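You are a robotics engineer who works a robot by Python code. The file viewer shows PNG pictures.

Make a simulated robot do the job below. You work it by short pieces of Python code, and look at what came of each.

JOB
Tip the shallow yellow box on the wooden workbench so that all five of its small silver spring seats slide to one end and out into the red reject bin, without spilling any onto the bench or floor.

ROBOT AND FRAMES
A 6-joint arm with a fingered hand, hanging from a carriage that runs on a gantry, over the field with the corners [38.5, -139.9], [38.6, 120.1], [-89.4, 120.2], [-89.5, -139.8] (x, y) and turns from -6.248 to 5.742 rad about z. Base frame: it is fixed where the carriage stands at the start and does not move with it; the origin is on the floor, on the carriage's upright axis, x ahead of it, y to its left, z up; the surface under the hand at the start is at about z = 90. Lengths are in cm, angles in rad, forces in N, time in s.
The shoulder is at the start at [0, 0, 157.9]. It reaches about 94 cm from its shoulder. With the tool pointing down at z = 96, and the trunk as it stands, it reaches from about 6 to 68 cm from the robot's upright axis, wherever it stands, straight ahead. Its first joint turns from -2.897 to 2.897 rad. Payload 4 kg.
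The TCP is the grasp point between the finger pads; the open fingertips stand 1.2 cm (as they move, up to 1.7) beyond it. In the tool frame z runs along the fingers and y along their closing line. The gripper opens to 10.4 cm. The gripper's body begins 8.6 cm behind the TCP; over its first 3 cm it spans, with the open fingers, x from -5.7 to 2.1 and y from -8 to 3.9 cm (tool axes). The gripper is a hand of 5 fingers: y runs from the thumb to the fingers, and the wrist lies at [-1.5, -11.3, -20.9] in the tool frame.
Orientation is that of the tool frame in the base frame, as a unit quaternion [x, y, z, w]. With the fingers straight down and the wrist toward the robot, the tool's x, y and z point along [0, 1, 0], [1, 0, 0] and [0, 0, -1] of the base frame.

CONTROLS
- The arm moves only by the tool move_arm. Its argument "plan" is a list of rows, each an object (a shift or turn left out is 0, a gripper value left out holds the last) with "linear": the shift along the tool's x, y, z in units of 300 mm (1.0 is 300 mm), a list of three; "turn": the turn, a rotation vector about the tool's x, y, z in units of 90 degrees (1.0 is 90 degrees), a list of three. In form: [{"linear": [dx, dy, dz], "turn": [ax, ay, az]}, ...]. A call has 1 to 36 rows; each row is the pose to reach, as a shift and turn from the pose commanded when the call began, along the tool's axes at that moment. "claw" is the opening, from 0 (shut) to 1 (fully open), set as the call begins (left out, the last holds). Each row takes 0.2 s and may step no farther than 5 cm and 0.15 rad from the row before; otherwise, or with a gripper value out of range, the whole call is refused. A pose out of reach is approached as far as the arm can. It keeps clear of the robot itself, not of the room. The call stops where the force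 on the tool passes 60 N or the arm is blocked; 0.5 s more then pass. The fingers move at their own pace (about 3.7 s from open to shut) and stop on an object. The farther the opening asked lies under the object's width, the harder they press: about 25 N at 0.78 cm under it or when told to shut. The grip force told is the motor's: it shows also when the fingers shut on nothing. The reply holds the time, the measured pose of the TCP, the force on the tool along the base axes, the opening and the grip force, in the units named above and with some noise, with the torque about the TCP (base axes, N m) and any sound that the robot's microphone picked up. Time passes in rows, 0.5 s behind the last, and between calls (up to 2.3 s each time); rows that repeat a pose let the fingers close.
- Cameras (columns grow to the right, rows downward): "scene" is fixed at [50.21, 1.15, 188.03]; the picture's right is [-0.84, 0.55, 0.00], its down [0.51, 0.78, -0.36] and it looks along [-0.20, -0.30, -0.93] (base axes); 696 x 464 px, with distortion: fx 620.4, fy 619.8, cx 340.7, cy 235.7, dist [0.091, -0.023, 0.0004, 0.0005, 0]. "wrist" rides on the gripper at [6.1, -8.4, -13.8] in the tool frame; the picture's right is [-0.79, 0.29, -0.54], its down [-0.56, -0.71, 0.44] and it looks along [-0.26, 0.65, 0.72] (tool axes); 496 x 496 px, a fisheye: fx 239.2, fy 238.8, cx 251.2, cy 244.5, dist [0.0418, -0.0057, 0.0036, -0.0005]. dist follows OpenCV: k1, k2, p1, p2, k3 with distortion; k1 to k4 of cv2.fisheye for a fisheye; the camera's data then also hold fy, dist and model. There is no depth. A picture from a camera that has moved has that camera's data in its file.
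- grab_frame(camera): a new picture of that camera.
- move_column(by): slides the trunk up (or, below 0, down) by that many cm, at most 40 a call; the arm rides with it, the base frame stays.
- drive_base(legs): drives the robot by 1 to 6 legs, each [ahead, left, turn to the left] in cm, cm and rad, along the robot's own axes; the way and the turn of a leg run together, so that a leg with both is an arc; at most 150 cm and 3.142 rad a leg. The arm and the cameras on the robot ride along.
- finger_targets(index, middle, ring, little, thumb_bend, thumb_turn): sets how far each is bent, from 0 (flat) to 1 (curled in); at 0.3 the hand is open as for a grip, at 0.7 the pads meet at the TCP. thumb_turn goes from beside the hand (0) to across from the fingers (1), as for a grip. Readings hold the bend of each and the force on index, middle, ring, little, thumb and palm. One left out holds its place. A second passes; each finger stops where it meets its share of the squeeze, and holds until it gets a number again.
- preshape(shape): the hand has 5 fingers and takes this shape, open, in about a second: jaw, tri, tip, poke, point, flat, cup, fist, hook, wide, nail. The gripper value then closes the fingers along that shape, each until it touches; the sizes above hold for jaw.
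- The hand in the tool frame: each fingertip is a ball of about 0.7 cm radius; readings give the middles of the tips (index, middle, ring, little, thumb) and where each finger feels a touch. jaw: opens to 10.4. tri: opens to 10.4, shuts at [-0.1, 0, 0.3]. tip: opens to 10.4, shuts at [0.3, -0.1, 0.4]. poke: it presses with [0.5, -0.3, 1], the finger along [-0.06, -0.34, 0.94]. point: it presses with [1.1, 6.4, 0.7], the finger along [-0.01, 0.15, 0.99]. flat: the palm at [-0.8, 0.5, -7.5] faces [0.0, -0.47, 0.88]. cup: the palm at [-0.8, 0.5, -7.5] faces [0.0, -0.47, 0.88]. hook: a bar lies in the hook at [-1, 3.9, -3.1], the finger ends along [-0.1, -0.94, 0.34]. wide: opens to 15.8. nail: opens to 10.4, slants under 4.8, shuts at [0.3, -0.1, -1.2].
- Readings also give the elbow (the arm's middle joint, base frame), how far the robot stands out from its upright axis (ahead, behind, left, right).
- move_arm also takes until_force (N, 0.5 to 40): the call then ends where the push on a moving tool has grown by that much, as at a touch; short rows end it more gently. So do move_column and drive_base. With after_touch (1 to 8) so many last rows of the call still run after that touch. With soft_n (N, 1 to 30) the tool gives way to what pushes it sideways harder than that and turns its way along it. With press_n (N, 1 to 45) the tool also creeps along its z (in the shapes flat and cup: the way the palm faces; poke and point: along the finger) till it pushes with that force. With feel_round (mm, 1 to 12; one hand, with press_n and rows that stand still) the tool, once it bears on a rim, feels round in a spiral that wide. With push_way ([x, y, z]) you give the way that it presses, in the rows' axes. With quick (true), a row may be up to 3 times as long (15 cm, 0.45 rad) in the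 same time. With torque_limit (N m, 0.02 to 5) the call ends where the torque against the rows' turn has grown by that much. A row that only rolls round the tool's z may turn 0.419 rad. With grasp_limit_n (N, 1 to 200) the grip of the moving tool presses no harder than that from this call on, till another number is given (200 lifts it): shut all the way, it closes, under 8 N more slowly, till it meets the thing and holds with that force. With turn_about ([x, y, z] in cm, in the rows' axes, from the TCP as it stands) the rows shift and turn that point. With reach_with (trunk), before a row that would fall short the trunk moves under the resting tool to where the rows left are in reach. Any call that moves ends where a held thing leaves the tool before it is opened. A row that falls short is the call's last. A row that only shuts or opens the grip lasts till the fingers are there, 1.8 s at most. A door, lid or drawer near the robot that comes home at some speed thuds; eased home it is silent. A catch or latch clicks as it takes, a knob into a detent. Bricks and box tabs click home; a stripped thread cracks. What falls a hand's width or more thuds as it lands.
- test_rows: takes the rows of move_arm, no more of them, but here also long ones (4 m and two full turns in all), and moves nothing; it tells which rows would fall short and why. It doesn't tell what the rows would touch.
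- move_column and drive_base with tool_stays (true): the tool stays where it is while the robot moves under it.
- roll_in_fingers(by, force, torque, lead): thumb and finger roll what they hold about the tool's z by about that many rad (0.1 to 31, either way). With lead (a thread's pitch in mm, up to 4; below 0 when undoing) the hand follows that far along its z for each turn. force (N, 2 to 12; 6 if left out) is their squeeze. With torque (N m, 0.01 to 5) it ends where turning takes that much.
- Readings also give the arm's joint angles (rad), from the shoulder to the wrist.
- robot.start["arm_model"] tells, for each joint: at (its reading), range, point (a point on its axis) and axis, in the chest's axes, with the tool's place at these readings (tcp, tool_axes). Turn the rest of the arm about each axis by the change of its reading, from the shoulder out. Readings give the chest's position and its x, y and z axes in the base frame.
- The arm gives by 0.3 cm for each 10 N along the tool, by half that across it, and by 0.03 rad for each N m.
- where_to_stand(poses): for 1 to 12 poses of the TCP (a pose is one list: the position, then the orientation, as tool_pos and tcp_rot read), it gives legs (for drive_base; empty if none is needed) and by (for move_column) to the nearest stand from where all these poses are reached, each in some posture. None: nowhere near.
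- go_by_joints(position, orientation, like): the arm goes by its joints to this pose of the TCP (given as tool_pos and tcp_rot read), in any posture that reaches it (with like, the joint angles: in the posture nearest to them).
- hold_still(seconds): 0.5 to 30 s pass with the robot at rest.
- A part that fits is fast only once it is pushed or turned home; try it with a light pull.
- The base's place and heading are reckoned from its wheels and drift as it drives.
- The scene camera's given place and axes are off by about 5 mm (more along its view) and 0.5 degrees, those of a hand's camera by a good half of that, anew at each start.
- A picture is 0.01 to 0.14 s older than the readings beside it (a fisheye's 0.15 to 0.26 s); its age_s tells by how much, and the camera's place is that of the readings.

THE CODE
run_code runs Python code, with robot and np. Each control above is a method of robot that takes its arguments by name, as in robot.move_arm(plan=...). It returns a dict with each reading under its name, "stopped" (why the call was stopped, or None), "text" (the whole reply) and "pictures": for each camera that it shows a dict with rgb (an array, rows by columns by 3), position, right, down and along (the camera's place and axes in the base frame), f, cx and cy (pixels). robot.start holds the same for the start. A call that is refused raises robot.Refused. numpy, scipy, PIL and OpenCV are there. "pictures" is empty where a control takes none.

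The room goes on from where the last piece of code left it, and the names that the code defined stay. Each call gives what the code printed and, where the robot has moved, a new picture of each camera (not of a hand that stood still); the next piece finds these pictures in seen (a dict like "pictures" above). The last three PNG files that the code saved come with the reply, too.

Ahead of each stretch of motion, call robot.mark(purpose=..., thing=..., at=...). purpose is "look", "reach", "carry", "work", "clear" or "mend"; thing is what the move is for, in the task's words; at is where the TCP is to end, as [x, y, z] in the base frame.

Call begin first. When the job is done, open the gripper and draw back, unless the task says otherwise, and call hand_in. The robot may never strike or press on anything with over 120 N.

Request:
begin()

```text
The code runs in /workdir/runs/start0.
t: 0.0
tool_pos: [25.1, -31.94, 98.02]
tcp_rot: [0.708, 0.706, -0.002, 0.002]
contact_force: [-0.6, -0.9, -1.0]
wrist_torque: [-0.02, -0.01, 0.04]
width: 10.37
gripper_force: 0.0
shape: jaw
bend: [0.3, 0.3, 0.3, 0.3, 0.3, 0.98]
finger forces: [0.0, 0.1, 0.1, 0.0, 0.0, 0.0]
fingertips: [[1.08, 5.82, 0.27], [-1.03, 5.82, 0.41], [-3.11, 5.91, 0.06], [-5.44, 5.47, -1.8], [0.01, -5.98, 0.18]]
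joint angles: [1.398, 0.159, 0.0, 1.463, -1.459, -0.932, 0.08]
elbow: [1.81, -9.33, 121.36]
trunk travel left (down, up): [-52.9, 6.9]
robot x, y, heading: [0.27, 0.3, 0.001]
stands out: [32.7, 9.4, 9.4, 38.3]
chest position: [0.04, -0.14, 158.1]
chest axes: [[1.0, 0.0, 0.0], [0.0, 1.0, 0.0], [0.0, 0.0, 1.0]]
at 0 s; pictures: scene, wrist
```

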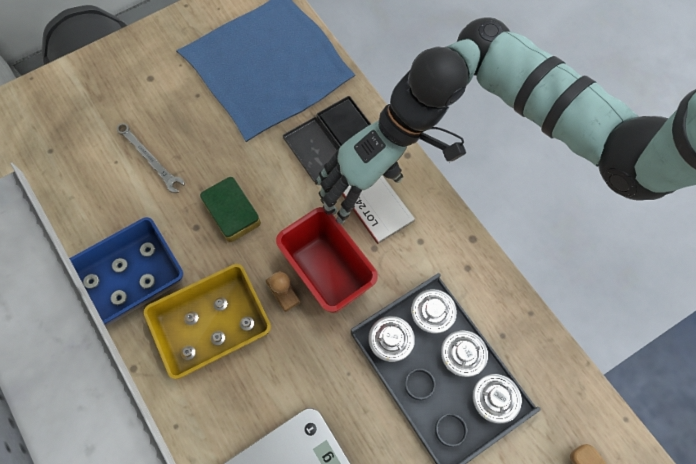

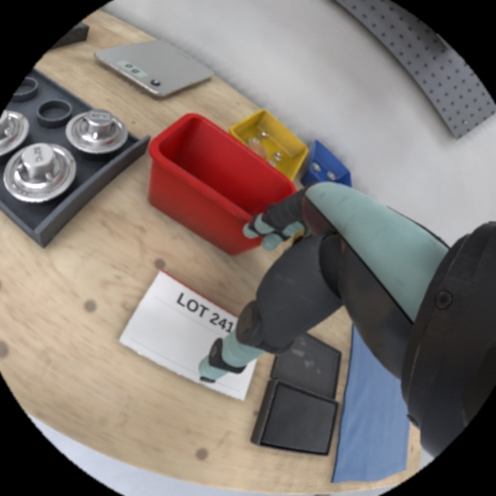

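```python
import json, cv2
from PIL import Image
s=robot.start
for k,v in s.items():
    if k not in('pictures','text'): print(k,v)
for c,p in s['pictures'].items():
    print(c,{k:(v if k!='rgb' else v.shape) for k,v in p.items()})
sc=s['pictures']['scene']; wr=s['pictures']['wrist']
def crop(p,box,k,name):
    im=Image.fromarray(np.asarray(p['rgb']).astype(np.uint8)).crop(box)
    im=im.resize((im.width*k,im.height*k),Image.BICUBIC); im.save(name)
crop(sc,(120,180,400,400),4,'a.png')
crop(wr,(130,90,370,270),4,'b.png')
```

```text
stopped None
t 0.0
tool_pos [25.1, -31.94, 98.02]
tcp_rot [0.708, 0.706, -0.002, 0.002]
contact_force [-0.6, -0.9, -1.0]
wrist_torque [-0.02, -0.01, 0.04]
width 10.37
gripper_force 0.0
shape jaw
bend [0.3, 0.3, 0.3, 0.3, 0.3, 0.98]
finger forces [0.0, 0.1, 0.1, 0.0, 0.0, 0.0]
fingertips [[1.08, 5.82, 0.27], [-1.03, 5.82, 0.41], [-3.11, 5.91, 0.06], [-5.44, 5.47, -1.8], [0.01, -5.98, 0.18]]
joint angles [1.398, 0.159, 0.0, 1.463, -1.459, -0.932, 0.08]
elbow [1.81, -9.33, 121.36]
trunk travel left (down, up) [-52.9, 6.9]
robot x, y, heading [0.27, 0.3, 0.001]
stands out [32.7, 9.4, 9.4, 38.3]
chest position [0.04, -0.14, 158.1]
chest axes [[1.0, 0.0, 0.0], [0.0, 1.0, 0.0], [0.0, 0.0, 1.0]]
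arm_model {'at': [1.39783, 0.15935, 0.0, 1.46276, -1.45997, -0.93253, 0.08011], 'range': [[-2.86234, 2.86234], [-1.15192, 2.16421], [0.0, 0.0], [0.03491, 2.56563], [-1.46608, 1.46608], [-2.00713, 2.00713], [-3.00197, 3.00197]], 'point': [[0.0, 0.0, 10.28], [0.0, 0.0, 0.0], [0.31, -1.76, -11.13], [1.66, -9.52, -36.52], [5.92, -33.91, -39.01], [13.72, -33.42, -38.96], [17.94, -33.45, -44.55]], 'axis': [[0.0, 0.0, -1.0], [-0.9851, -0.1721, 0.0], [0.0, 0.0, 0.0], [-0.9851, -0.1721, 0.0], [0.0088, -0.0504, -0.9987], [0.0618, -0.9968, 0.0509], [0.6018, -0.0034, -0.7987]], 'slides': [False, False, False, False, False, False, False], 'tcp': [25.07, -32.0, -59.89], 'tool_axes': [[0.0021, 1.0, -0.0027], [1.0, -0.0021, -0.0001], [-0.0001, -0.0027, -1.0]]}
scene {'position': array([ 50.21,   1.15, 188.03]), 'right': array([-0.8364,  0.5481,  0.    ]), 'down': array([ 0.5112,  0.78  , -0.361 ]), 'along': array([-0.1979, -0.302 , -0.9326]), 'f': 620.4, 'cx': 340.7, 'cy': 235.7, 'fy': 619.8, 'dist': array([ 0.091 , -0.023 ,  0.0004,  0.0005,  0.    ]), 'model': 'radial', 'age_s': 0.11, 'rgb': (464, 696, 3)}
wrist {'position': array([ 16.53, -25.74, 111.71]), 'right': array([ 0.2868, -0.7873,  0.5459]), 'down': array([-0.7076, -0.5582, -0.4332]), 'along': array([ 0.6457, -0.2621, -0.7171]), 'f': 239.2, 'cx': 251.2, 'cy': 244.5, 'fy': 238.8, 'dist': array([ 0.0418, -0.0057,  0.0036, -0.0005]), 'model': 'fisheye', 'age_s': 0.172, 'rgb': (496, 496, 3)}
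at 0 s; pictures: a.png, b.png
```

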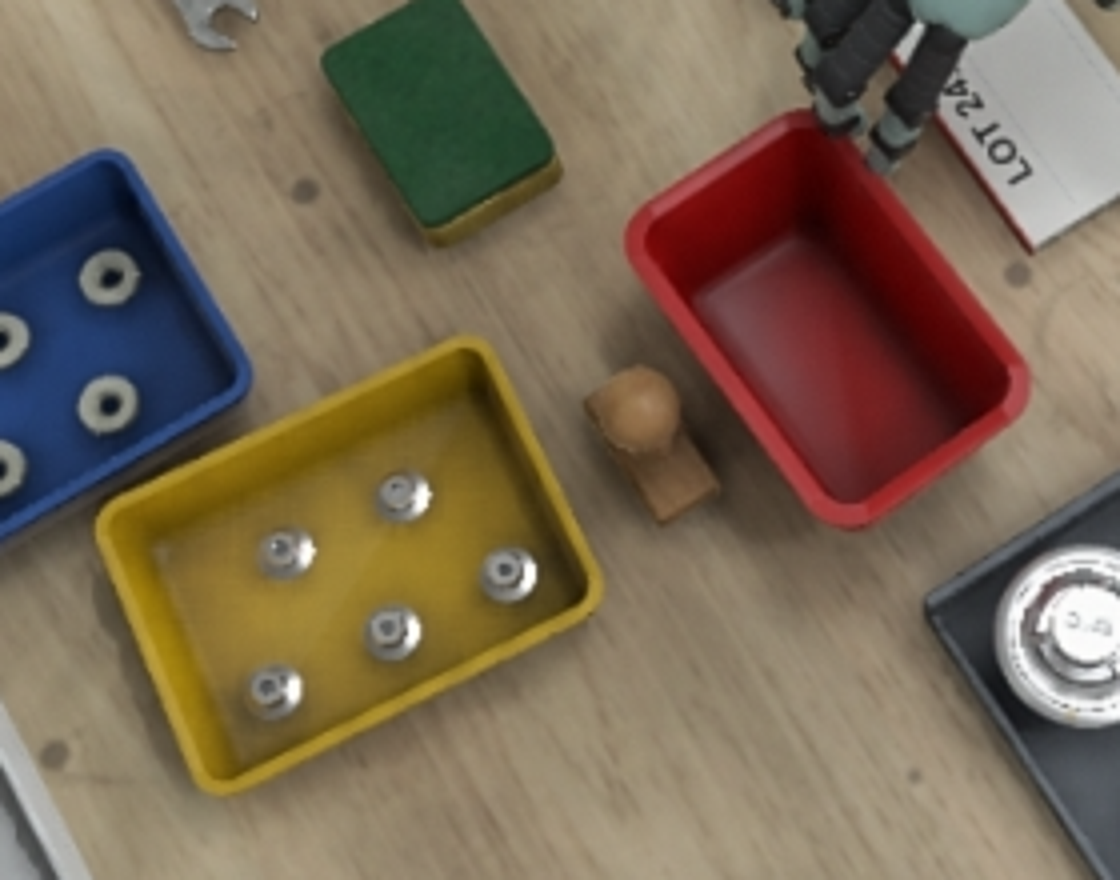

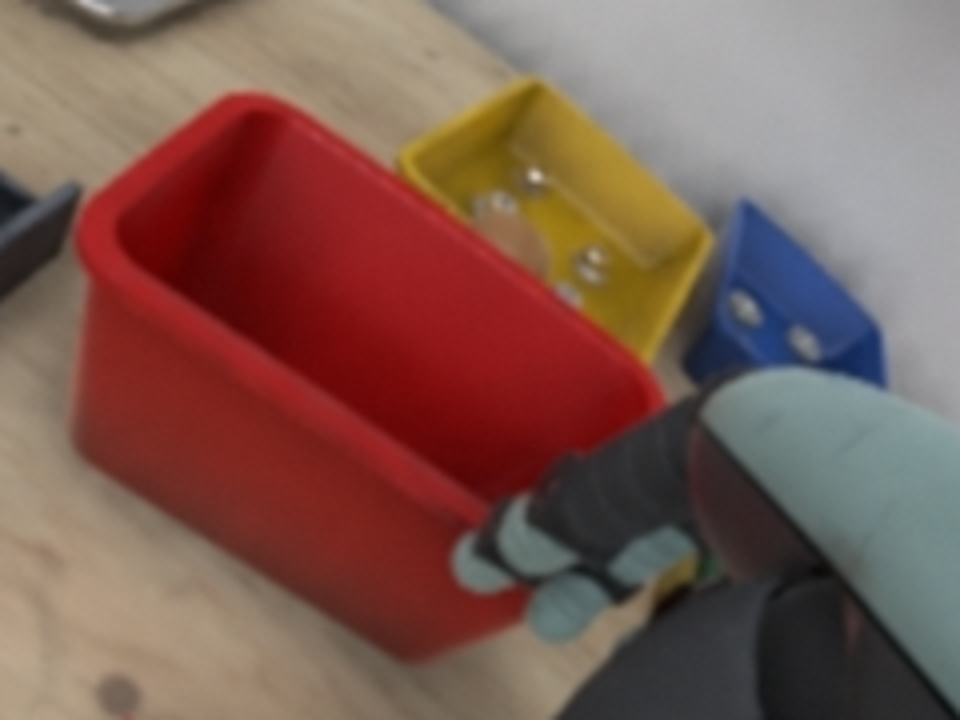

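```python
from scipy.spatial.transform import Rotation as Rot
def camR(p): return np.array([p['right'],p['down'],p['along']]).T
def K(p): return np.array([[p['f'],0,p['cx']],[0,p.get('fy',p['f']),p['cy']],[0,0,1.]])
def ray(p,uv):
    pt=np.array([[uv]],float)
    if p['model']=='fisheye': n=cv2.fisheye.undistortPoints(pt,K(p),np.array(p['dist'],float))
    else: n=cv2.undistortPoints(pt,K(p),np.array(p['dist'],float))
    d=camR(p)@np.array([n[0,0,0],n[0,0,1],1]); return np.array(p['position'],float),d/np.linalg.norm(d)
def proj(p,X):
    X=np.atleast_2d(np.array(X,float)); c=(X-np.array(p['position']))@camR(p)
    if p['model']=='fisheye':
        r=np.hypot(c[:,0],c[:,1]); th=np.arctan2(r,c[:,2]); k=p['dist']
        td=th*(1+k[0]*th**2+k[1]*th**4+k[2]*th**6+k[3]*th**8)
        return np.c_[p['f']*td*c[:,0]/r+p['cx'],p['fy']*td*c[:,1]/r+p['cy']]
    u,_=cv2.projectPoints(c,np.zeros(3),np.zeros(3),K(p),np.array(p['dist'],float)); return u[:,0]
def onz(p,uv,z):
    o,d=ray(p,uv); return o+d*(z-o[2])/d[2]
def tri(*obs):
    A=np.zeros((3,3));b=np.zeros(3); rs=[ray(p,uv) for p,uv in obs]
    for o,d in rs:
        M=np.eye(3)-np.outer(d,d);A+=M;b+=M@o
    X=np.linalg.solve(A,b)
    return X.round(2),[round(float(np.linalg.norm(np.cross(X-o,d))),2) for o,d in rs]
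A=lambda u,v:(120+(u+.5)/4-.5,180+(v+.5)/4-.5)
B=lambda u,v:(130+(u+.5)/4-.5,90+(v+.5)/4-.5)
print('red rim +x+y',tri((sc,A(845,520)),(wr,B(245,97))))
print('red rim -x+y',tri((sc,A(1022,385)),(wr,B(92,240))))
print('red rim +x-y',tri((sc,A(635,235)),(wr,B(660,395))))
print('yel rim +x+y',tri((sc,A(212,788)),(wr,B(535,80))))
print('yel rim +x-y',tri((sc,A(103,515)),(wr,B(712,238))))
print('yel rim -x+y',tri((sc,A(597,600)),(wr,B(402,163))))
print('yel floor +x-y',tri((sc,A(157,548)),(wr,B(655,268))))
print('seat',tri((sc,A(275,690)),(wr,B(535,180))))
print('seat',tri((sc,A(286,552)),(wr,B(592,265))))
print('card',tri((sc,(378,242)),(wr,(161,270))))
print('card',tri((sc,(415,219)),(wr,(120,341))))
print('knot',tri((sc,(419.5,241)),(wr,(90,306))))
print('knot',tri((sc,(374,248.5)),(wr,(159,263.5))))
print('tray',tri((sc,(351.5,330)),(wr,(149,136))))
crop(sc,(260,60,480,280),5,'a.png')
crop(wr,(0,200,496,496),2,'b.png')
crop(sc,(0,0,696,464),2,'c.png')
```

```text
red rim +x+y (array([ 38.82, -18.94,  98.17]), [0.04, 0.04])
red rim -x+y (array([ 30.51, -19.73,  98.48]), [0.19, 0.19])
red rim +x-y (array([ 39.46, -32.91,  98.22]), [0.06, 0.06])
yel rim +x+y (array([ 63.28, -24.06,  94.13]), [0.12, 0.12])
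yel rim +x-y (array([ 62.  , -35.68,  94.11]), [0.02, 0.02])
yel rim -x+y (array([ 47.94, -22.47,  94.21]), [0.1, 0.1])
yel floor +x-y (array([ 61.22, -34.54,  91.1 ]), [0.03, 0.03])
seat (array([ 60.  , -27.01,  91.24]), [0.06, 0.06])
seat (array([ 57.1 , -31.57,  91.05]), [0.03, 0.03])
card (array([ 25.42, -25.79,  92.25]), [0.23, 0.23])
card (array([ 18.27, -25.74,  92.89]), [0.39, 0.39])
knot (array([ 19.49, -22.4 ,  91.46]), [0.32, 0.32])
knot (array([ 26.35, -25.4 ,  91.26]), [0.15, 0.15])
tray (array([ 37.41, -15.75,  93.4 ]), [0.25, 0.25])
at 0 s; pictures: a.png, b.png, c.png
```

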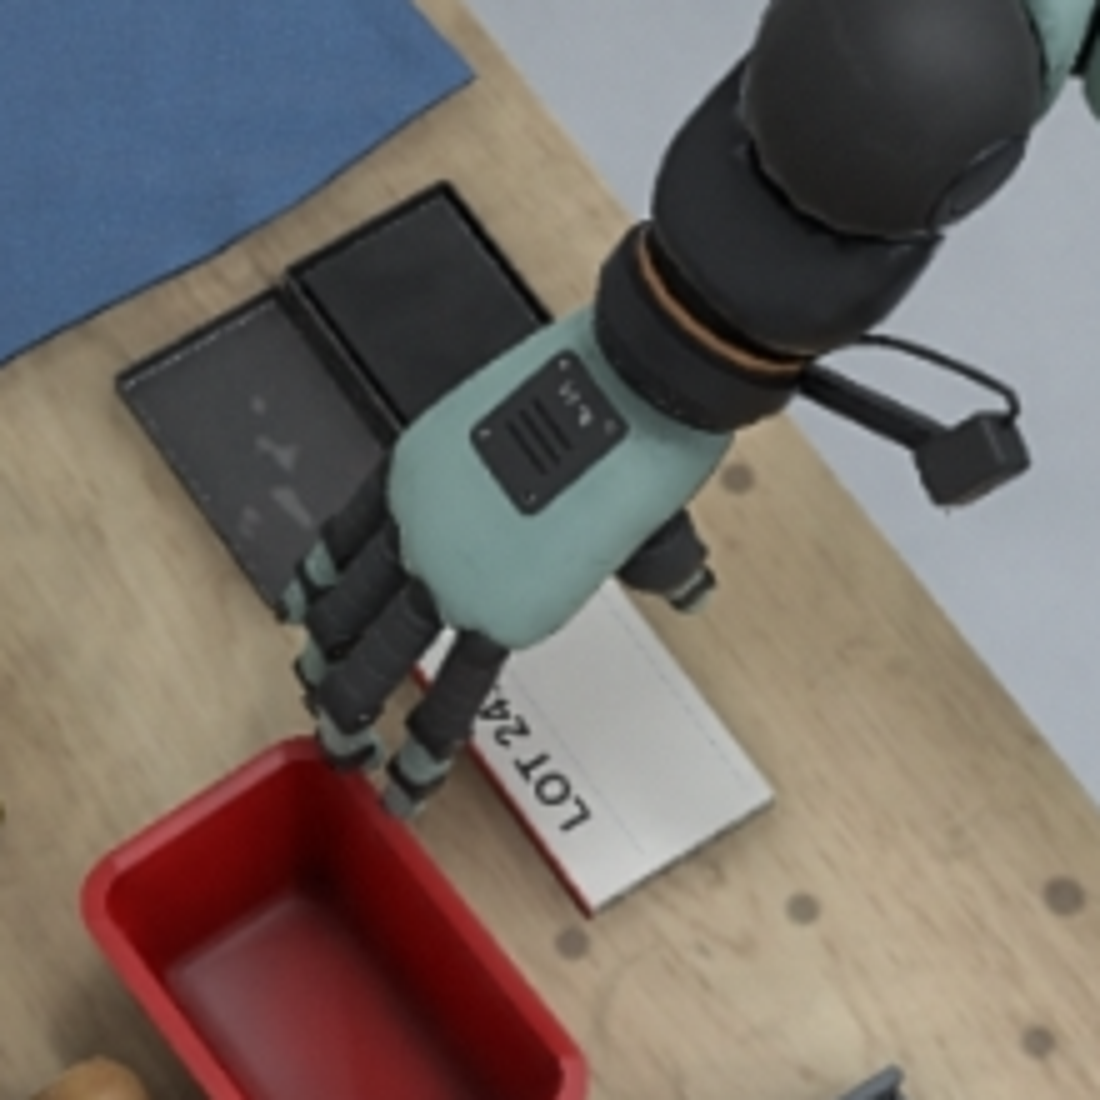

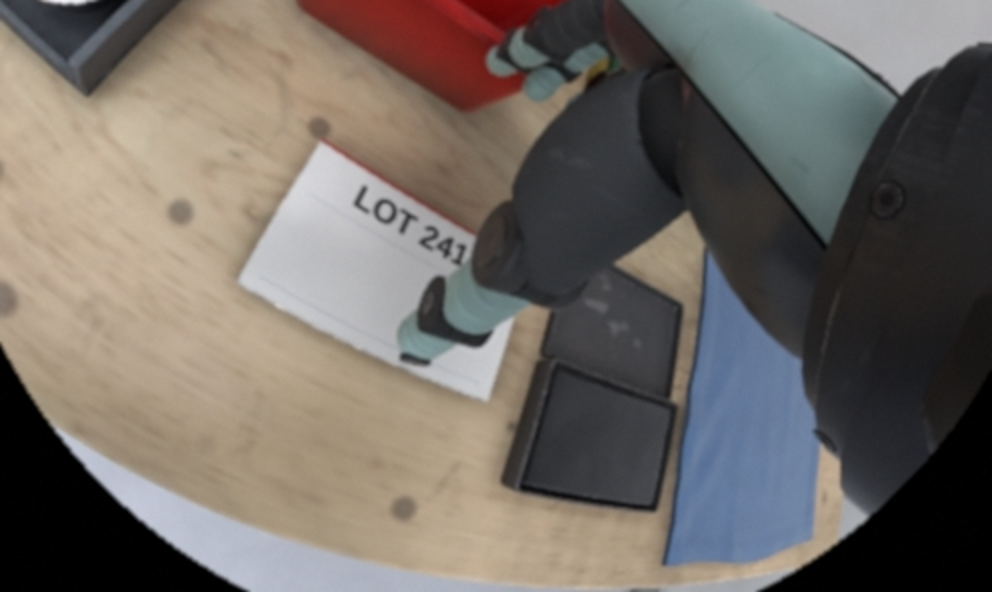

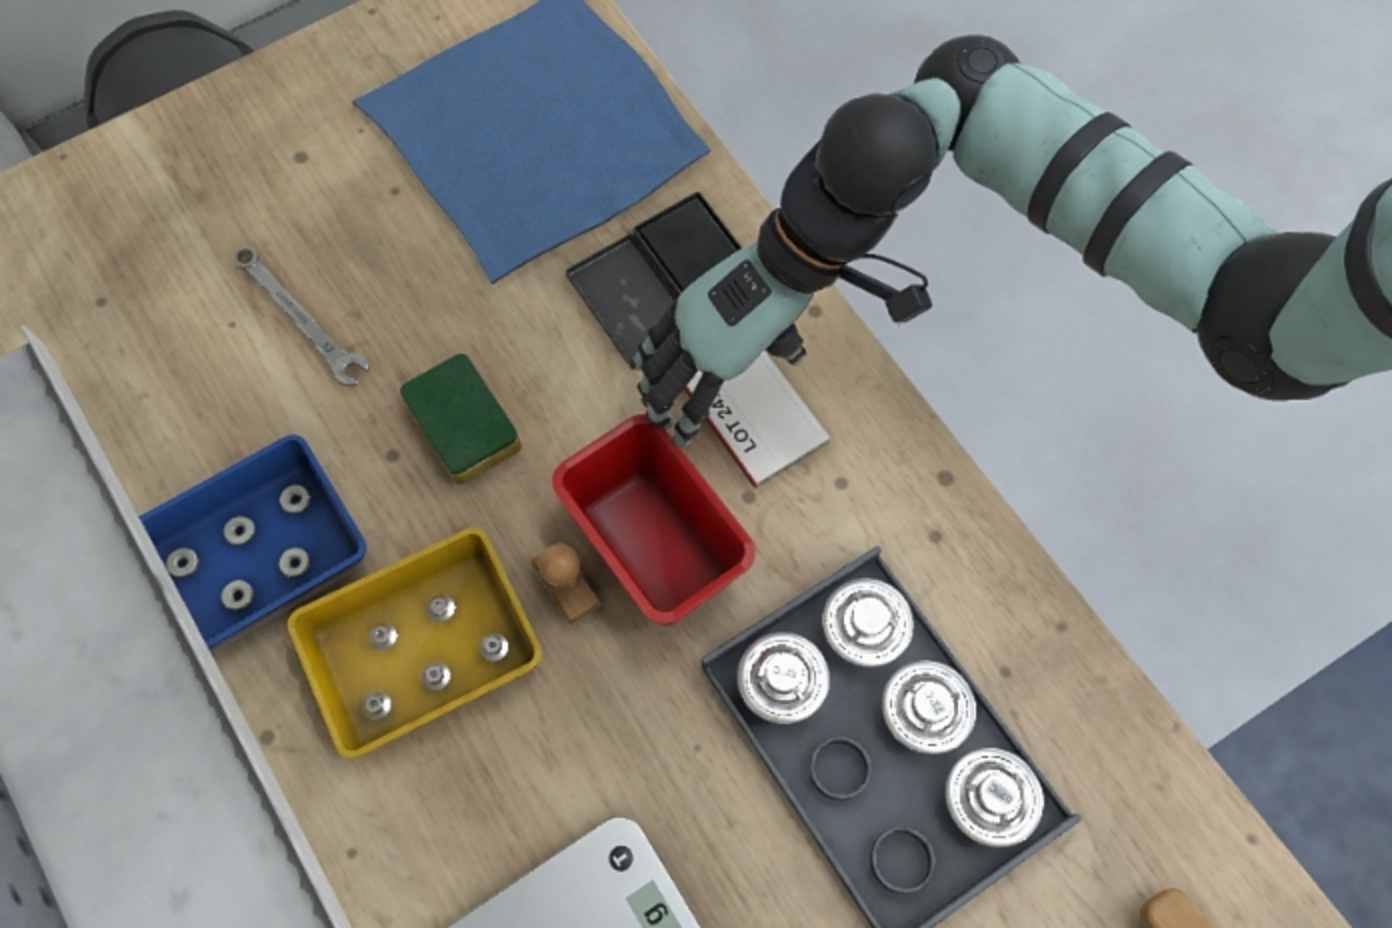

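```python
def pose(r): return np.array(r['tool_pos'],float),Rot.from_quat(r['tcp_rot']).as_matrix()
P0,R0=pose(s)
tips=P0+np.array(s['fingertips'])@R0.T
print(tips.round(2)); print(proj(sc,tips).round(1)); print(proj(wr,tips).round(1))
for z in (90,110,130,140,150):
    print(z,[onz(sc,uv,z).round(1) for uv in [(13,164),(70,258),(173,463)]])
print('bench back edge',[onz(wr,uv,90).round(1) for uv in [(102,10),(160,40),(215,76),(236,92),(258,108)]])
# average several frames for low noise
def avg(cam,n=8):
    ims=[];
    for i in range(n):
        p=robot.grab_frame(camera=cam)['pictures'][cam]; ims.append(np.asarray(p['rgb'],float))
    p=dict(p); p['rgb']=np.mean(ims,0); return p
def mark(p,box,k,name,pts=(),lines=(),gamma=1.0):
    a=(255*(np.asarray(p['rgb'],float)/255)**gamma).astype(np.uint8)
    im=Image.fromarray(a).crop(box); im=np.array(im.resize((im.width*k,im.height*k),Image.BICUBIC))
    f=lambda u:(int(round((u[0]-box[0]+.5)*k-.5)),int(round((u[1]-box[1]+.5)*k-.5)))
    if len(pts):
        for u in proj(p,pts): cv2.circle(im,f(u),4,(255,0,255),1)
    for L in lines:
        L=np.array(L,float); Q=np.concatenate([np.linspace(L[i],L[i+1],10) for i in range(len(L)-1)])
        U=[f(u) for u in proj(p,Q)]
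        for a_,b_ in zip(U[:-1],U[1:]): cv2.line(im,a_,b_,(0,255,255),1)
    Image.fromarray(im).save(name)
mark(sc,(300,130,420,250),8,'a.png',tips,gamma=.7)
mark(wr,(180,180,340,400),5,'b.png',tips,gamma=.7)
mark(wr,(60,0,496,260),3,'c.png')
```

```text
[[ 30.92 -30.88  97.74]
 [ 30.92 -32.99  97.62]
 [ 31.   -35.07  97.98]
 [ 30.55 -37.39  99.85]
 [ 19.12 -31.91  97.84]]
[[331.7 221.4]
 [324.5 211.5]
 [316.9 200.8]
 [311.  183.2]
 [389.5 179.2]]
[[257.5 229.9]
 [275.2 244.2]
 [294.9 254.5]
 [326.7 263.7]
 [218.7 370. ]]
90 [array([ 69.6, -72.9,  90. ]), array([ 68.8, -51.7,  90. ]), array([ 69.5, -14.2,  90. ])]
110 [array([ 65.6, -57.8, 110. ]), array([ 65. , -40.9, 110. ]), array([ 65.5, -11.1, 110. ])]
130 [array([ 61.7, -42.7, 130. ]), array([ 61.2, -30.2, 130. ]), array([ 61.6,  -7.9, 130. ])]
140 [array([ 59.7, -35.1, 140. ]), array([ 59.3, -24.8, 140. ]), array([ 59.6,  -6.4, 140. ])]
150 [array([ 57.7, -27.6, 150. ]), array([ 57.4, -19.4, 150. ]), array([ 57.7,  -4.8, 150. ])]
bench back edge [array([75.1, 32.7, 90. ]), array([74.7,  9.4, 90. ]), array([73.4, -9.2, 90. ]), array([ 72.6, -15.8,  90. ]), array([ 72.8, -22.3,  90. ])]
at 0 s; pictures: a.png, b.png, c.png
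```

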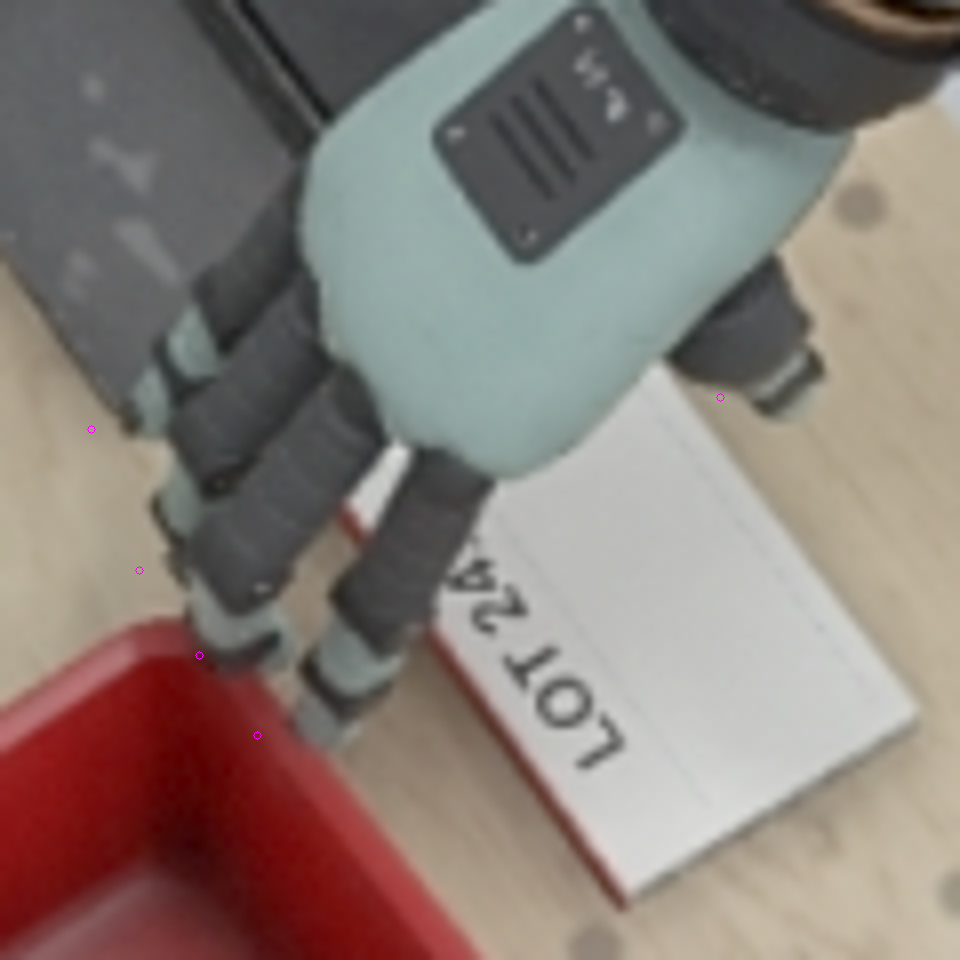

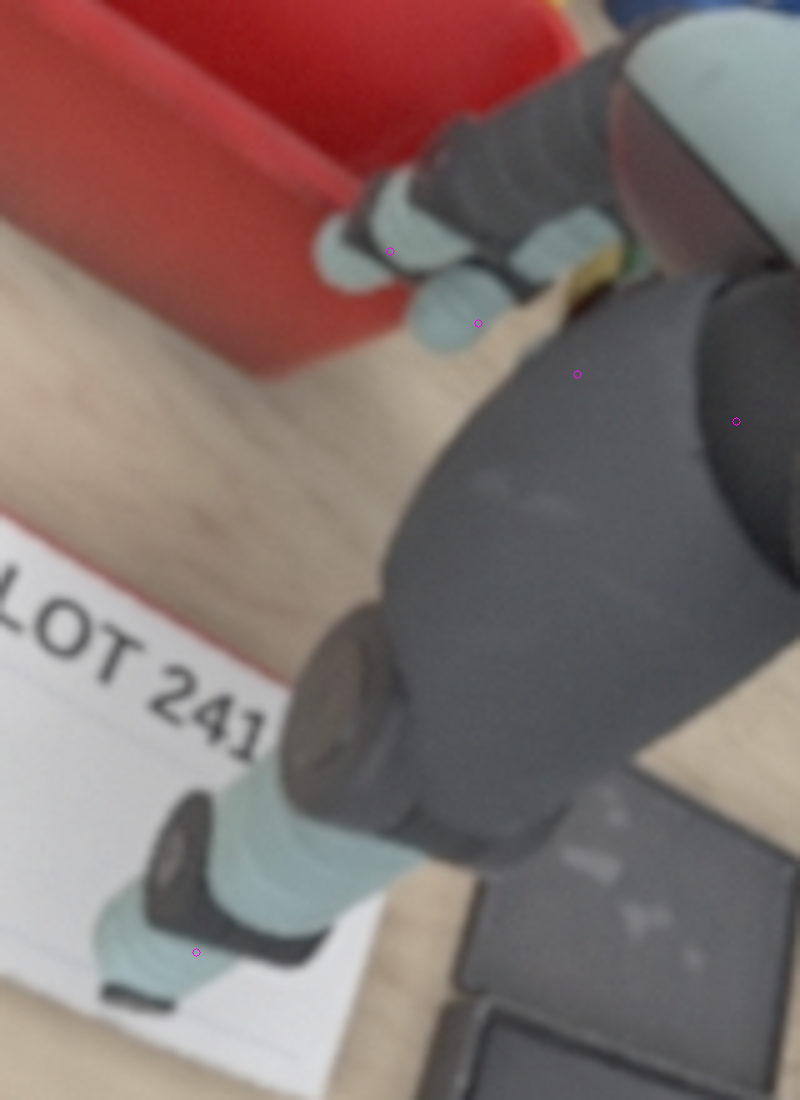

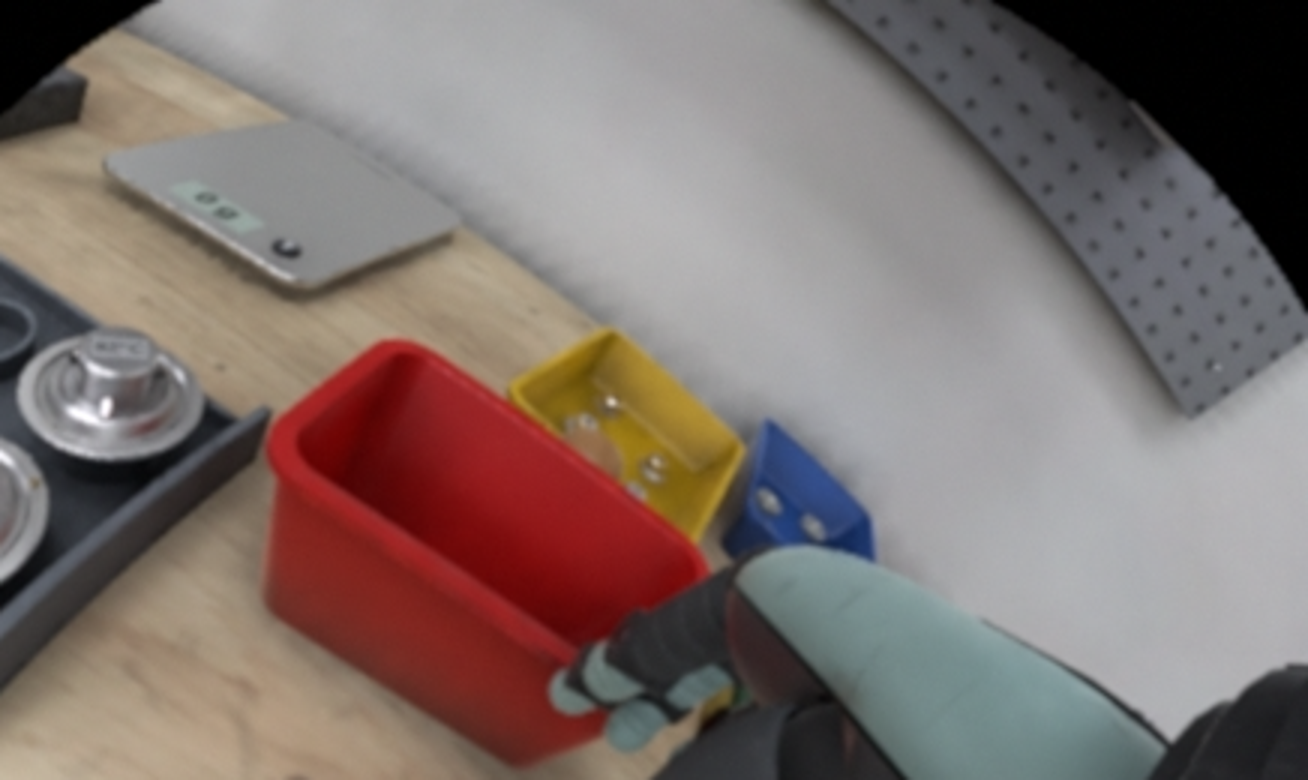

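```python
from scipy.optimize import least_squares
sc=avg('scene',6); wr=avg('wrist',6)
r0=robot.grab_frame(camera='scene'); print({k:r0[k] for k in r0 if k not in ('pictures',)})
print(wr['position'],wr['right'],wr['along'])
mark(sc,(135,250,285,390),8,'a.png',gamma=.9)
mark(wr,(220,100,320,190),10,'b.png',gamma=.9)
mark(sc,(255,190,395,325),8,'c.png',gamma=.8)
```

```text
{'stopped': None, 'text': 'taken', 'taken': ''}
[ 16.53 -25.74 111.71] [ 0.2868 -0.7873  0.5459] [ 0.6457 -0.2621 -0.7171]
at 0 s; pictures: a.png, b.png, c.png
```

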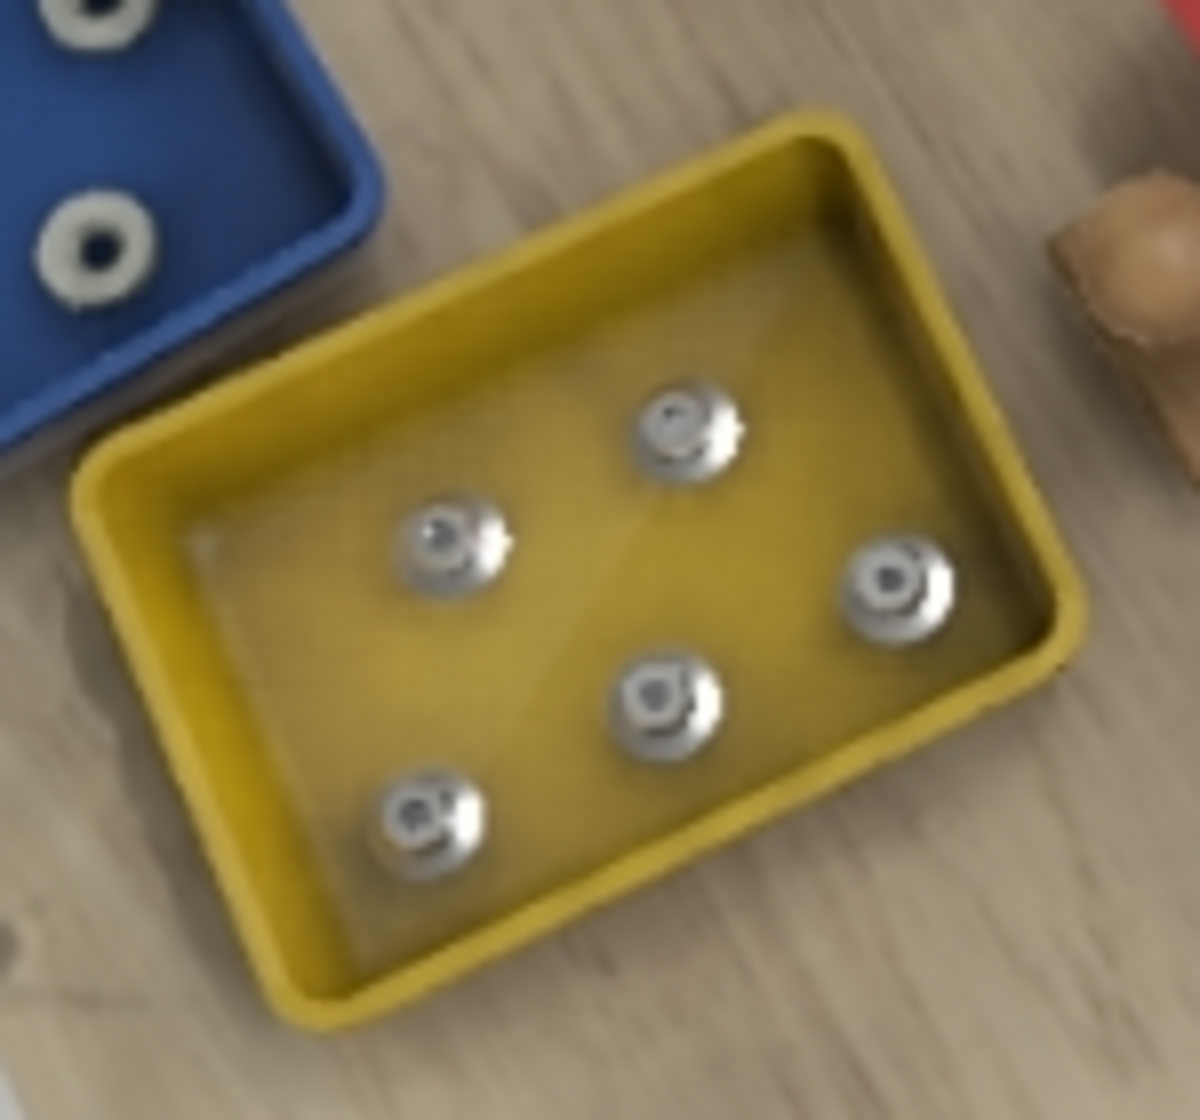

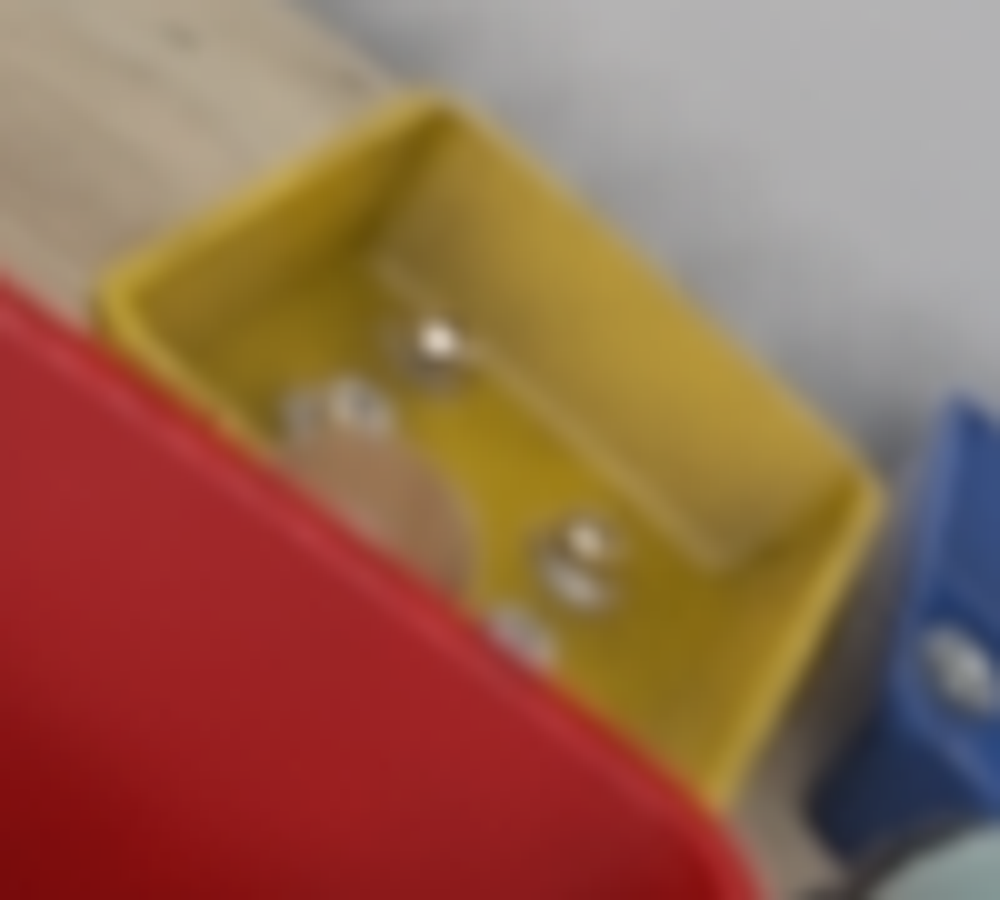

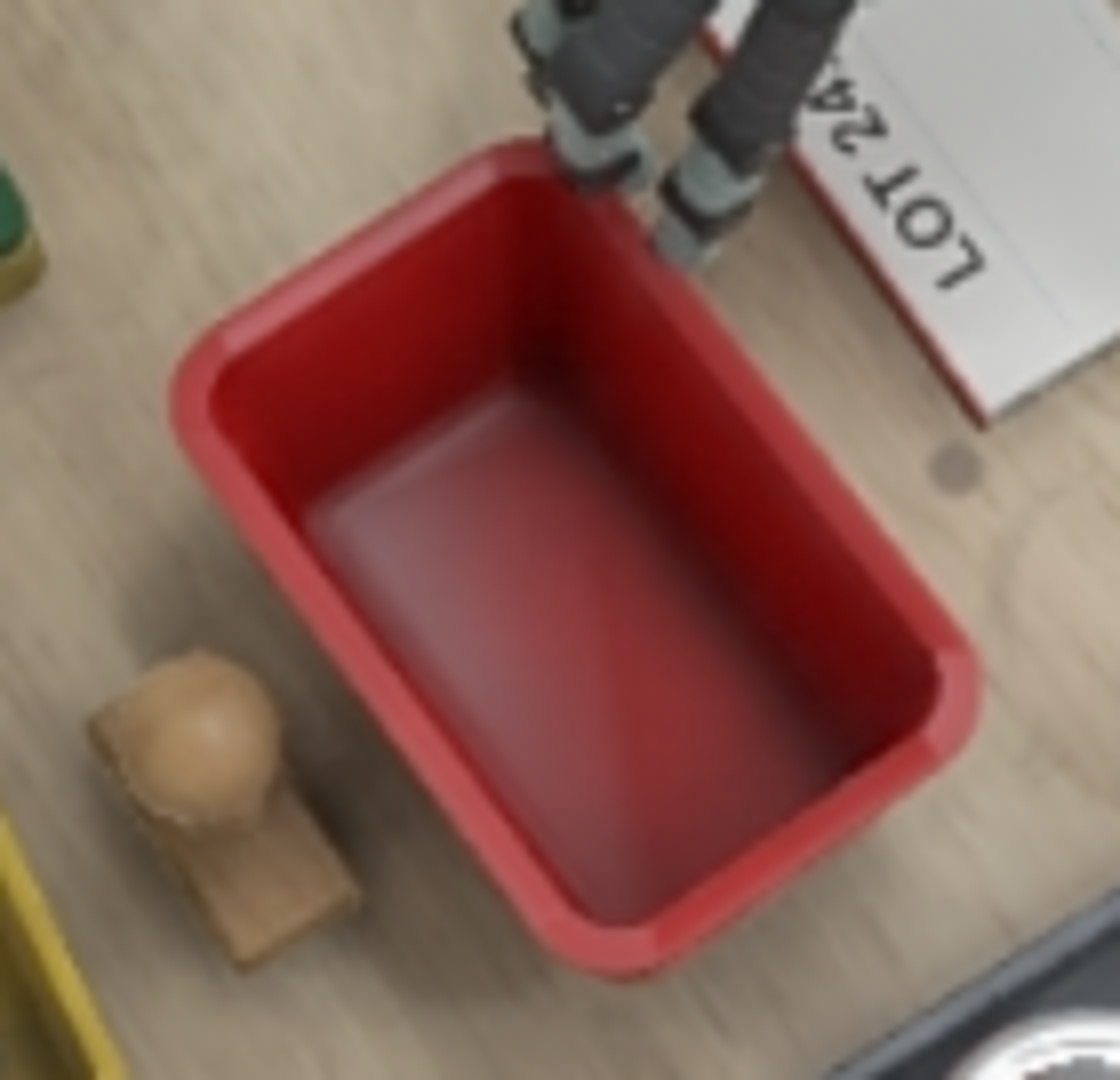

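```python
def U(x0,y0,k): return lambda u,v:(x0+(u+.5)/k-.5,y0+(v+.5)/k-.5)
Ya=U(135,250,8); Yb=U(220,100,10); Ra=U(255,190,8); Ha=U(300,130,8); Hb=U(180,180,5); S2=U(0,0,2); W2=U(0,200,2); W3=U(60,0,3); S5=U(260,60,5)
def adj(p,d):
    q=dict(p); R=camR(p); q['position']=np.array(p['position'])+R@d[:3]
    R=R@Rot.from_rotvec(d[3:]).as_matrix(); q['right'],q['down'],q['along']=R.T; return q
M={ # name: scene, wrist, on table
'k1':(Ra(955,468),W2(319,127),1),
'k2':(S5(802,908),W2(180,211),1),
'k3':(S5(738,479),W2(403,508),1),
'k4':(S5(1039,1042),W2(4,298),1),
'card1':(Ra(987,420),W2(322,141),0),
'card2':(Ha(917,712),W2(239,281),0),
'y++':(Ya(305,1010),Yb(430,98),0),
'y+-':(Ya(88,480),Yb(875,490),0),
'y-+':(Ya(1070,630),Yb(108,295),0),
'r++':(Ra(610,955),B(250,100),0),
'r-+':(Ra(955,700),B(98,235),0),
'pad1':(S5(445,181),W2(519,490),0),
'pad2':(S5(116,381),W2(681,305),0),
'cloth':(S2(708,150),W2(665,563),1),
'tray':(S2(703,661),W3(267,410),0),
'btn':(S2(621,858),W3(287,247),0),
'shelf':(S2(26,328),W3(1131,102),0),
}
names=list(M)
tipobs=[(0,Ha(322,722),Hb(355,253)),(1,Ha(260,645),Hb(452,315)),(4,Ha(785,392),Hb(148,950))]
def res(x):
    a=adj(sc,x[:6]); b=adj(wr,x[6:12]); zt=x[12]; X=x[13:].reshape(-1,3); r=[]
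    r+=list(x[:3]/[.5,.5,.8])+list(x[3:6]/.009)+list(x[6:9]/.3)+list(x[9:12]/.005)+[(zt-90)/.5]
    for n,Xi in zip(names,X):
        w=4 if n=='shelf' else 1
        r+=list((proj(a,Xi)[0]-M[n][0])/.6/w)+list((proj(b,Xi)[0]-M[n][1])/.8/w)
        if M[n][2]: r.append((Xi[2]-zt)/(.3 if n=='cloth' else .03))
    for i,u,v in tipobs:
        r+=list((proj(a,tips[i])[0]-u)/1.5)+list((proj(b,tips[i])[0]-v)/2.5)
    return np.array(r)
x0=np.r_[np.zeros(12),90,np.concatenate([tri((sc,M[n][0]),(wr,M[n][1]))[0] for n in names])]
o=least_squares(res,x0,loss='soft_l1'); x=o.x
print(x[:13].round(4),o.cost)
for n,Xi in zip(names,x[13:].reshape(-1,3)): print(n,Xi.round(2))
print(res(x).round(1))
dS,dW=x[:6],x[6:12]; S=adj(sc,dS); W=adj(wr,dW)
```

```text
[-2.13100e-01 -2.27200e-01 -3.39000e-02 -4.90000e-03 -1.02000e-02
 -4.00000e-03  4.91300e-01 -3.20000e-02  4.27000e-02 -5.00000e-03
  2.30000e-03 -2.90000e-03  9.00987e+01] 113.74514269482759
k1 [ 27.23 -26.06  90.1 ]
k2 [ 20.08 -22.86  90.1 ]
k3 [ 12.52 -37.33  90.1 ]
k4 [ 12.73 -18.52  90.1 ]
card1 [ 26.28 -26.48  90.95]
card2 [ 18.82 -26.51  91.17]
y++ [ 64.45 -24.58  93.87]
y+- [ 63.39 -36.08  93.63]
y-+ [ 49.01 -22.95  94.07]
r++ [ 39.78 -19.43  97.86]
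r-+ [ 31.68 -20.07  98.01]
pad1 [  3.35 -70.44  59.24]
pad2 [ 29.06 -52.65  90.49]
cloth [ 11.17 -56.74  90.05]
tray [ 38.38 -16.07  92.83]
btn [51.34 -7.3  91.98]
shelf [ 62.05 -40.55 133.22]
[ -0.4  -0.5  -0.   -0.5  -1.1  -0.4   1.6  -0.1   0.1  -1.    0.5  -0.6
   0.2   0.    0.4   0.1   0.3   0.1  -0.1   0.7   0.    0.4   0.1   0.4
   0.5   0.4   0.1  -0.    5.9 -47.3   0.5  -1.1  -0.1  -0.7  -0.5  -0.7
  -0.1  -0.   -0.   -0.    0.    0.4   0.5   2.    0.4  -0.2  -0.5  -1.5
  -0.4   0.2   0.2   0.4   0.1   0.3   0.2   0.4   0.1  -0.2  -0.1  -0.1
  -0.   -0.4   0.7   0.3  41.6   0.   -0.1  -0.1  -0.1   0.2  -0.    0.1
  -0.1  -0.2  -0.4  -0.2  -0.5  -0.1  -0.6  -0.2  -1.3  -0.2   0.    0.5
  13.3   0.3  -0.3   0.    0.3  -0.5   0.1  -0.2  -0.3   0.3  -0.1  -0.5
   0.3  -0.2]
at 0 s; pictures: none, as the robot has not moved
```

```python
for n in ('k3','pad1','shelf'): M.pop(n)
names=list(M)
x0=np.r_[np.zeros(12),90,np.concatenate([tri((sc,M[n][0]),(wr,M[n][1]))[0] for n in names])]
o=least_squares(res,x0,loss='soft_l1'); x=o.x
print(x[:13].round(4),o.cost)
for n,Xi in zip(names,x[13:].reshape(-1,3)): print(n,Xi.round(2))
dS,dW=x[:6],x[6:12]; S=adj(sc,dS); W=adj(wr,dW)
def rectfit(edges,z,p=None):
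    p=p or S
    P={k:np.array([onz(p,u,z)[:2] for u in v]) for k,v in edges.items()}
    def f(q):
        e=np.array([np.cos(q[2]),np.sin(q[2])]); n=np.array([-e[1],e[0]]); c=q[:2]
        return np.r_[(P['+x']-c)@e-q[3]/2,(P['-x']-c)@e+q[3]/2,(P['+y']-c)@n-q[4]/2,(P['-y']-c)@n+q[4]/2]
    o=least_squares(f,[50,-28,0,10,10]); return o.x.round(3),o.fun.round(2)
ye={'+x':[Ya(85,550),Ya(265,980)],'-x':[Ya(880,160),Ya(1075,570)],'+y':[Ya(380,1018),Ya(1040,682)],'-y':[Ya(130,425),Ya(770,120)]}
print('yellow outer',rectfit(ye,94))
yf={'+x':[Ya(190,560),Ya(355,950)],'-x':[Ya(830,260),Ya(1000,620)],'+y':[Ya(400,965),Ya(1000,660)],'-y':[Ya(220,520),Ya(780,245)]}
print('yellow floor',rectfit(yf,90.4))
re_={'+x':[Ra(195,470),Ra(530,930)],'-x':[Ra(720,305),Ra(960,630)],'+y':[Ra(690,962),Ra(940,770)],'-y':[Ra(220,322),Ra(470,155)]}
ri={'+x':[Ra(225,440),Ra(560,895)],'-x':[Ra(660,290),Ra(920,650)],'+y':[Ra(670,905),Ra(900,735)],'-y':[Ra(245,358),Ra(480,195)]}
print('red outer',rectfit(re_,98)); print('red inner',rectfit(ri,98))
print('blue',[onz(S,u,94).round(1) for u in (Ya(375,225),Ya(340,255),Ya(0,450),Ya(290,10))])
print('stamp',[onz(S,u,91.5).round(1) for u in (Ra(90,725),Ra(245,965),Ra(358,890))],tri((S,Ra(198,735)),(W,Yb(365,535))))
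print('sponge',[onz(S,u,93).round(1) for u in (A(322,55),A(432,228),A(555,160))])
# thumb and index joints in the tool frame
for nm,xx,uvs in (('thumb',0.1,[(148,950),(245,880),(355,770),(540,640)]),('index',1.1,[(355,253),(420,220),(470,190),(620,140)])):
    for uv in uvs:
        o_,d=ray(W,Hb(*uv)); o_=R0.T@(o_-P0); d=R0.T@d; print(nm,(o_+d*(xx-o_[0])/d[0]).round(1))
```

```text
[-3.85700e-01 -6.79000e-02 -3.03000e-02 -3.00000e-03 -8.40000e-03
 -5.30000e-03  4.55800e-01  1.51000e-02  4.65000e-02 -2.30000e-03
  3.60000e-03 -2.40000e-03  9.01786e+01] 59.22314854765759
k1 [ 27.21 -26.06  90.18]
k2 [ 20.08 -22.87  90.18]
k4 [ 12.77 -18.57  90.18]
card1 [ 26.26 -26.47  91.04]
card2 [ 18.82 -26.51  91.32]
y++ [ 64.4  -24.53  93.98]
y+- [ 63.34 -36.01  93.73]
y-+ [ 48.98 -22.93  94.14]
r++ [ 39.77 -19.42  97.9 ]
r-+ [ 31.66 -20.07  98.03]
pad2 [ 29.06 -52.64  90.52]
cloth [ 11.16 -56.8   90.01]
tray [ 38.36 -16.07  92.89]
btn [51.3  -7.3  92.07]
yellow outer (array([ 56.097, -29.421,  -0.094,  16.584,  12.751]), array([ 0.03, -0.03, -0.03,  0.03,  0.01, -0.01, -0.  ,  0.  ]))
yellow floor (array([ 56.409, -29.659,  -0.091,  13.713,   9.862]), array([ 0.  , -0.  , -0.03,  0.03, -0.01,  0.01,  0.03, -0.03]))
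red outer (array([ 36.037, -26.626,   0.052,  10.109,  15.654]), array([-0.  ,  0.  , -0.11,  0.11,  0.12, -0.12,  0.03, -0.03]))
red inner (array([ 36.032, -26.716,   0.049,   8.477,  13.742]), array([ 0.03, -0.03, -0.14,  0.14,  0.08, -0.08,  0.08, -0.08]))
blue [array([ 56.4, -37.4,  94. ]), array([ 57.2, -37.3,  94. ]), array([ 64.4, -37.3,  94. ]), array([ 55.7, -42.4,  94. ])]
stamp [array([ 45.3, -30.7,  91.5]), array([ 45.2, -24.7,  91.5]), array([ 42.5, -24.8,  91.5])] (array([ 43.93, -27.81,  96.39]), [0.03, 0.03])
sponge [array([ 46.9, -49.3,  93. ]), array([ 46.9, -40. ,  93. ]), array([ 41.1, -39.9,  93. ])]
thumb [ 0.1 -6.   0.1]
thumb [ 0.1 -5.2 -1.8]
thumb [ 0.1 -4.1 -3.4]
thumb [ 0.1 -3.2 -6.1]
index [1.1 5.7 0.3]
index [ 1.1  4.8 -2. ]
index [ 1.1  4.4 -3.4]
index [ 1.1  2.5 -6.9]
at 0 s; pictures: none, as the robot has not moved
```

```python
am=s['arm_model']; qa=np.array(am['at']); JI=[0,1,3,4,5,6]
rng=np.array(am['range'])[JI]; pts=np.array(am['point']); axs=np.array(am['axis'])
TA=np.array(am['tool_axes']).T
print(np.round(R0,3),TA)
def rod(a,t):
    a=a/np.linalg.norm(a);Kx=np.array([[0,-a[2],a[1]],[a[2],0,-a[0]],[-a[1],a[0],0]]);return np.eye(3)+np.sin(t)*Kx+(1-np.cos(t))*Kx@Kx
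def fk(q):
    R=np.eye(3);t=np.zeros(3);Ps=[];As=[]
    for j,qi in zip(JI,q):
        Ps.append(R@pts[j]+t);As.append(R@axs[j])
        Rj=rod(axs[j],qi-qa[j]); t=t+R@(pts[j]-Rj@pts[j]); R=R@Rj
    return R@np.array(am['tcp'])+t,R@TA,np.array(Ps),np.array(As)
def ik(P,R,q0,it=40):
    q=np.array(q0,float)
    for i in range(it):
        p,r,Ps,As=fk(q); e=np.r_[(P-p)/30,Rot.from_matrix(R@r.T).as_rotvec()]
        J=np.r_[np.cross(As,p-Ps).T/30,As.T]
        if np.linalg.norm(e)<1e-4: break
        dq=np.linalg.solve(J.T@J+1e-4*np.eye(6),J.T@e); m=np.abs(dq).max()
        q=np.clip(q+dq*min(1,.4/m),rng[:,0],rng[:,1])
    return q,np.linalg.norm(e),np.linalg.svd(J)[1][-1]
Rx=lambda a:rod(np.array([1.,0,0]),a);Ry=lambda a:rod(np.array([0,1.,0]),a);Rz=lambda a:rod(np.array([0,0,1.]),a)
D=np.radians
boxP=np.array([56.1,-29.42,94.0]);boxR=Rz(-.094)
Rg=Rx(-D(19))@Ry(D(14))@np.diag([-1.,1,-1])   # tool in box frame
Pg=np.array([0.3,5.75,-1.4])
print(Rg.round(2),Rg@np.array([-1.5,-11.3,-20.9]))
LIP=np.array([-8.3,0,0])
def toolpose(lip,th,yaw=.05,roll=0):
    Rb=Rz(yaw)@Rx(roll)@Ry(-th); Pb=np.array(lip)-Rb@LIP; return Pb+Rb@Pg,Rb@Rg
G=(boxP+boxR@Pg,boxR@Rg)
keys=[(G[0]+[0,0,8],G[1]),G,(G[0]+[0,0,10],G[1]),toolpose([39,-26.6,104],D(15)),toolpose([37.3,-26.6,102],D(45)),toolpose([37.3,-26.6,100],D(75)),toolpose([37.3,-26.6,99.3],D(100)),toolpose([37.3,-26.6,99.3],D(122))]
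out=[]
import time;t0=time.time()
for bx in (0,8,16,24,32):
  for by in (-50,-35,-20,-10,0,10,20):
    for bz in (148,158,164):
        c=np.array([bx,by,bz]);q=qa[JI].copy();ok=True;mm=9;ms=9;tr=0;Q=[]
        for P,R in keys:
            q2,e,sv=ik(P-c,R,q)
            if e>2e-3: ok=False;break
            tr+=np.abs(q2-q).sum();q=q2;Q.append(q);mm=min(mm,(q-rng[:,0]).min(),(rng[:,1]-q).min());ms=min(ms,sv)
        if ok: out.append((round(mm,2),round(ms,3),round(tr,1),bx,by,bz,Q[1].round(2),Q[-1].round(2)))
out.sort(key=lambda a:-a[0])
for a in out[:30]: print(*a)
print(time.time()-t0)
```

```text
[[ 0.003  1.    -0.   ]
 [ 1.    -0.003 -0.006]
 [-0.006  0.    -1.   ]] [[ 2.1e-03  1.0e+00 -1.0e-04]
 [ 1.0e+00 -2.1e-03 -2.7e-03]
 [-2.7e-03 -1.0e-04 -1.0e+00]]
[[-0.97  0.   -0.24]
 [ 0.08  0.95 -0.32]
 [ 0.23 -0.33 -0.92]] [ 6.51161121 -4.20024757 22.51014971]
1.1982598304748535
at 0 s; pictures: none, as the robot has not moved
```

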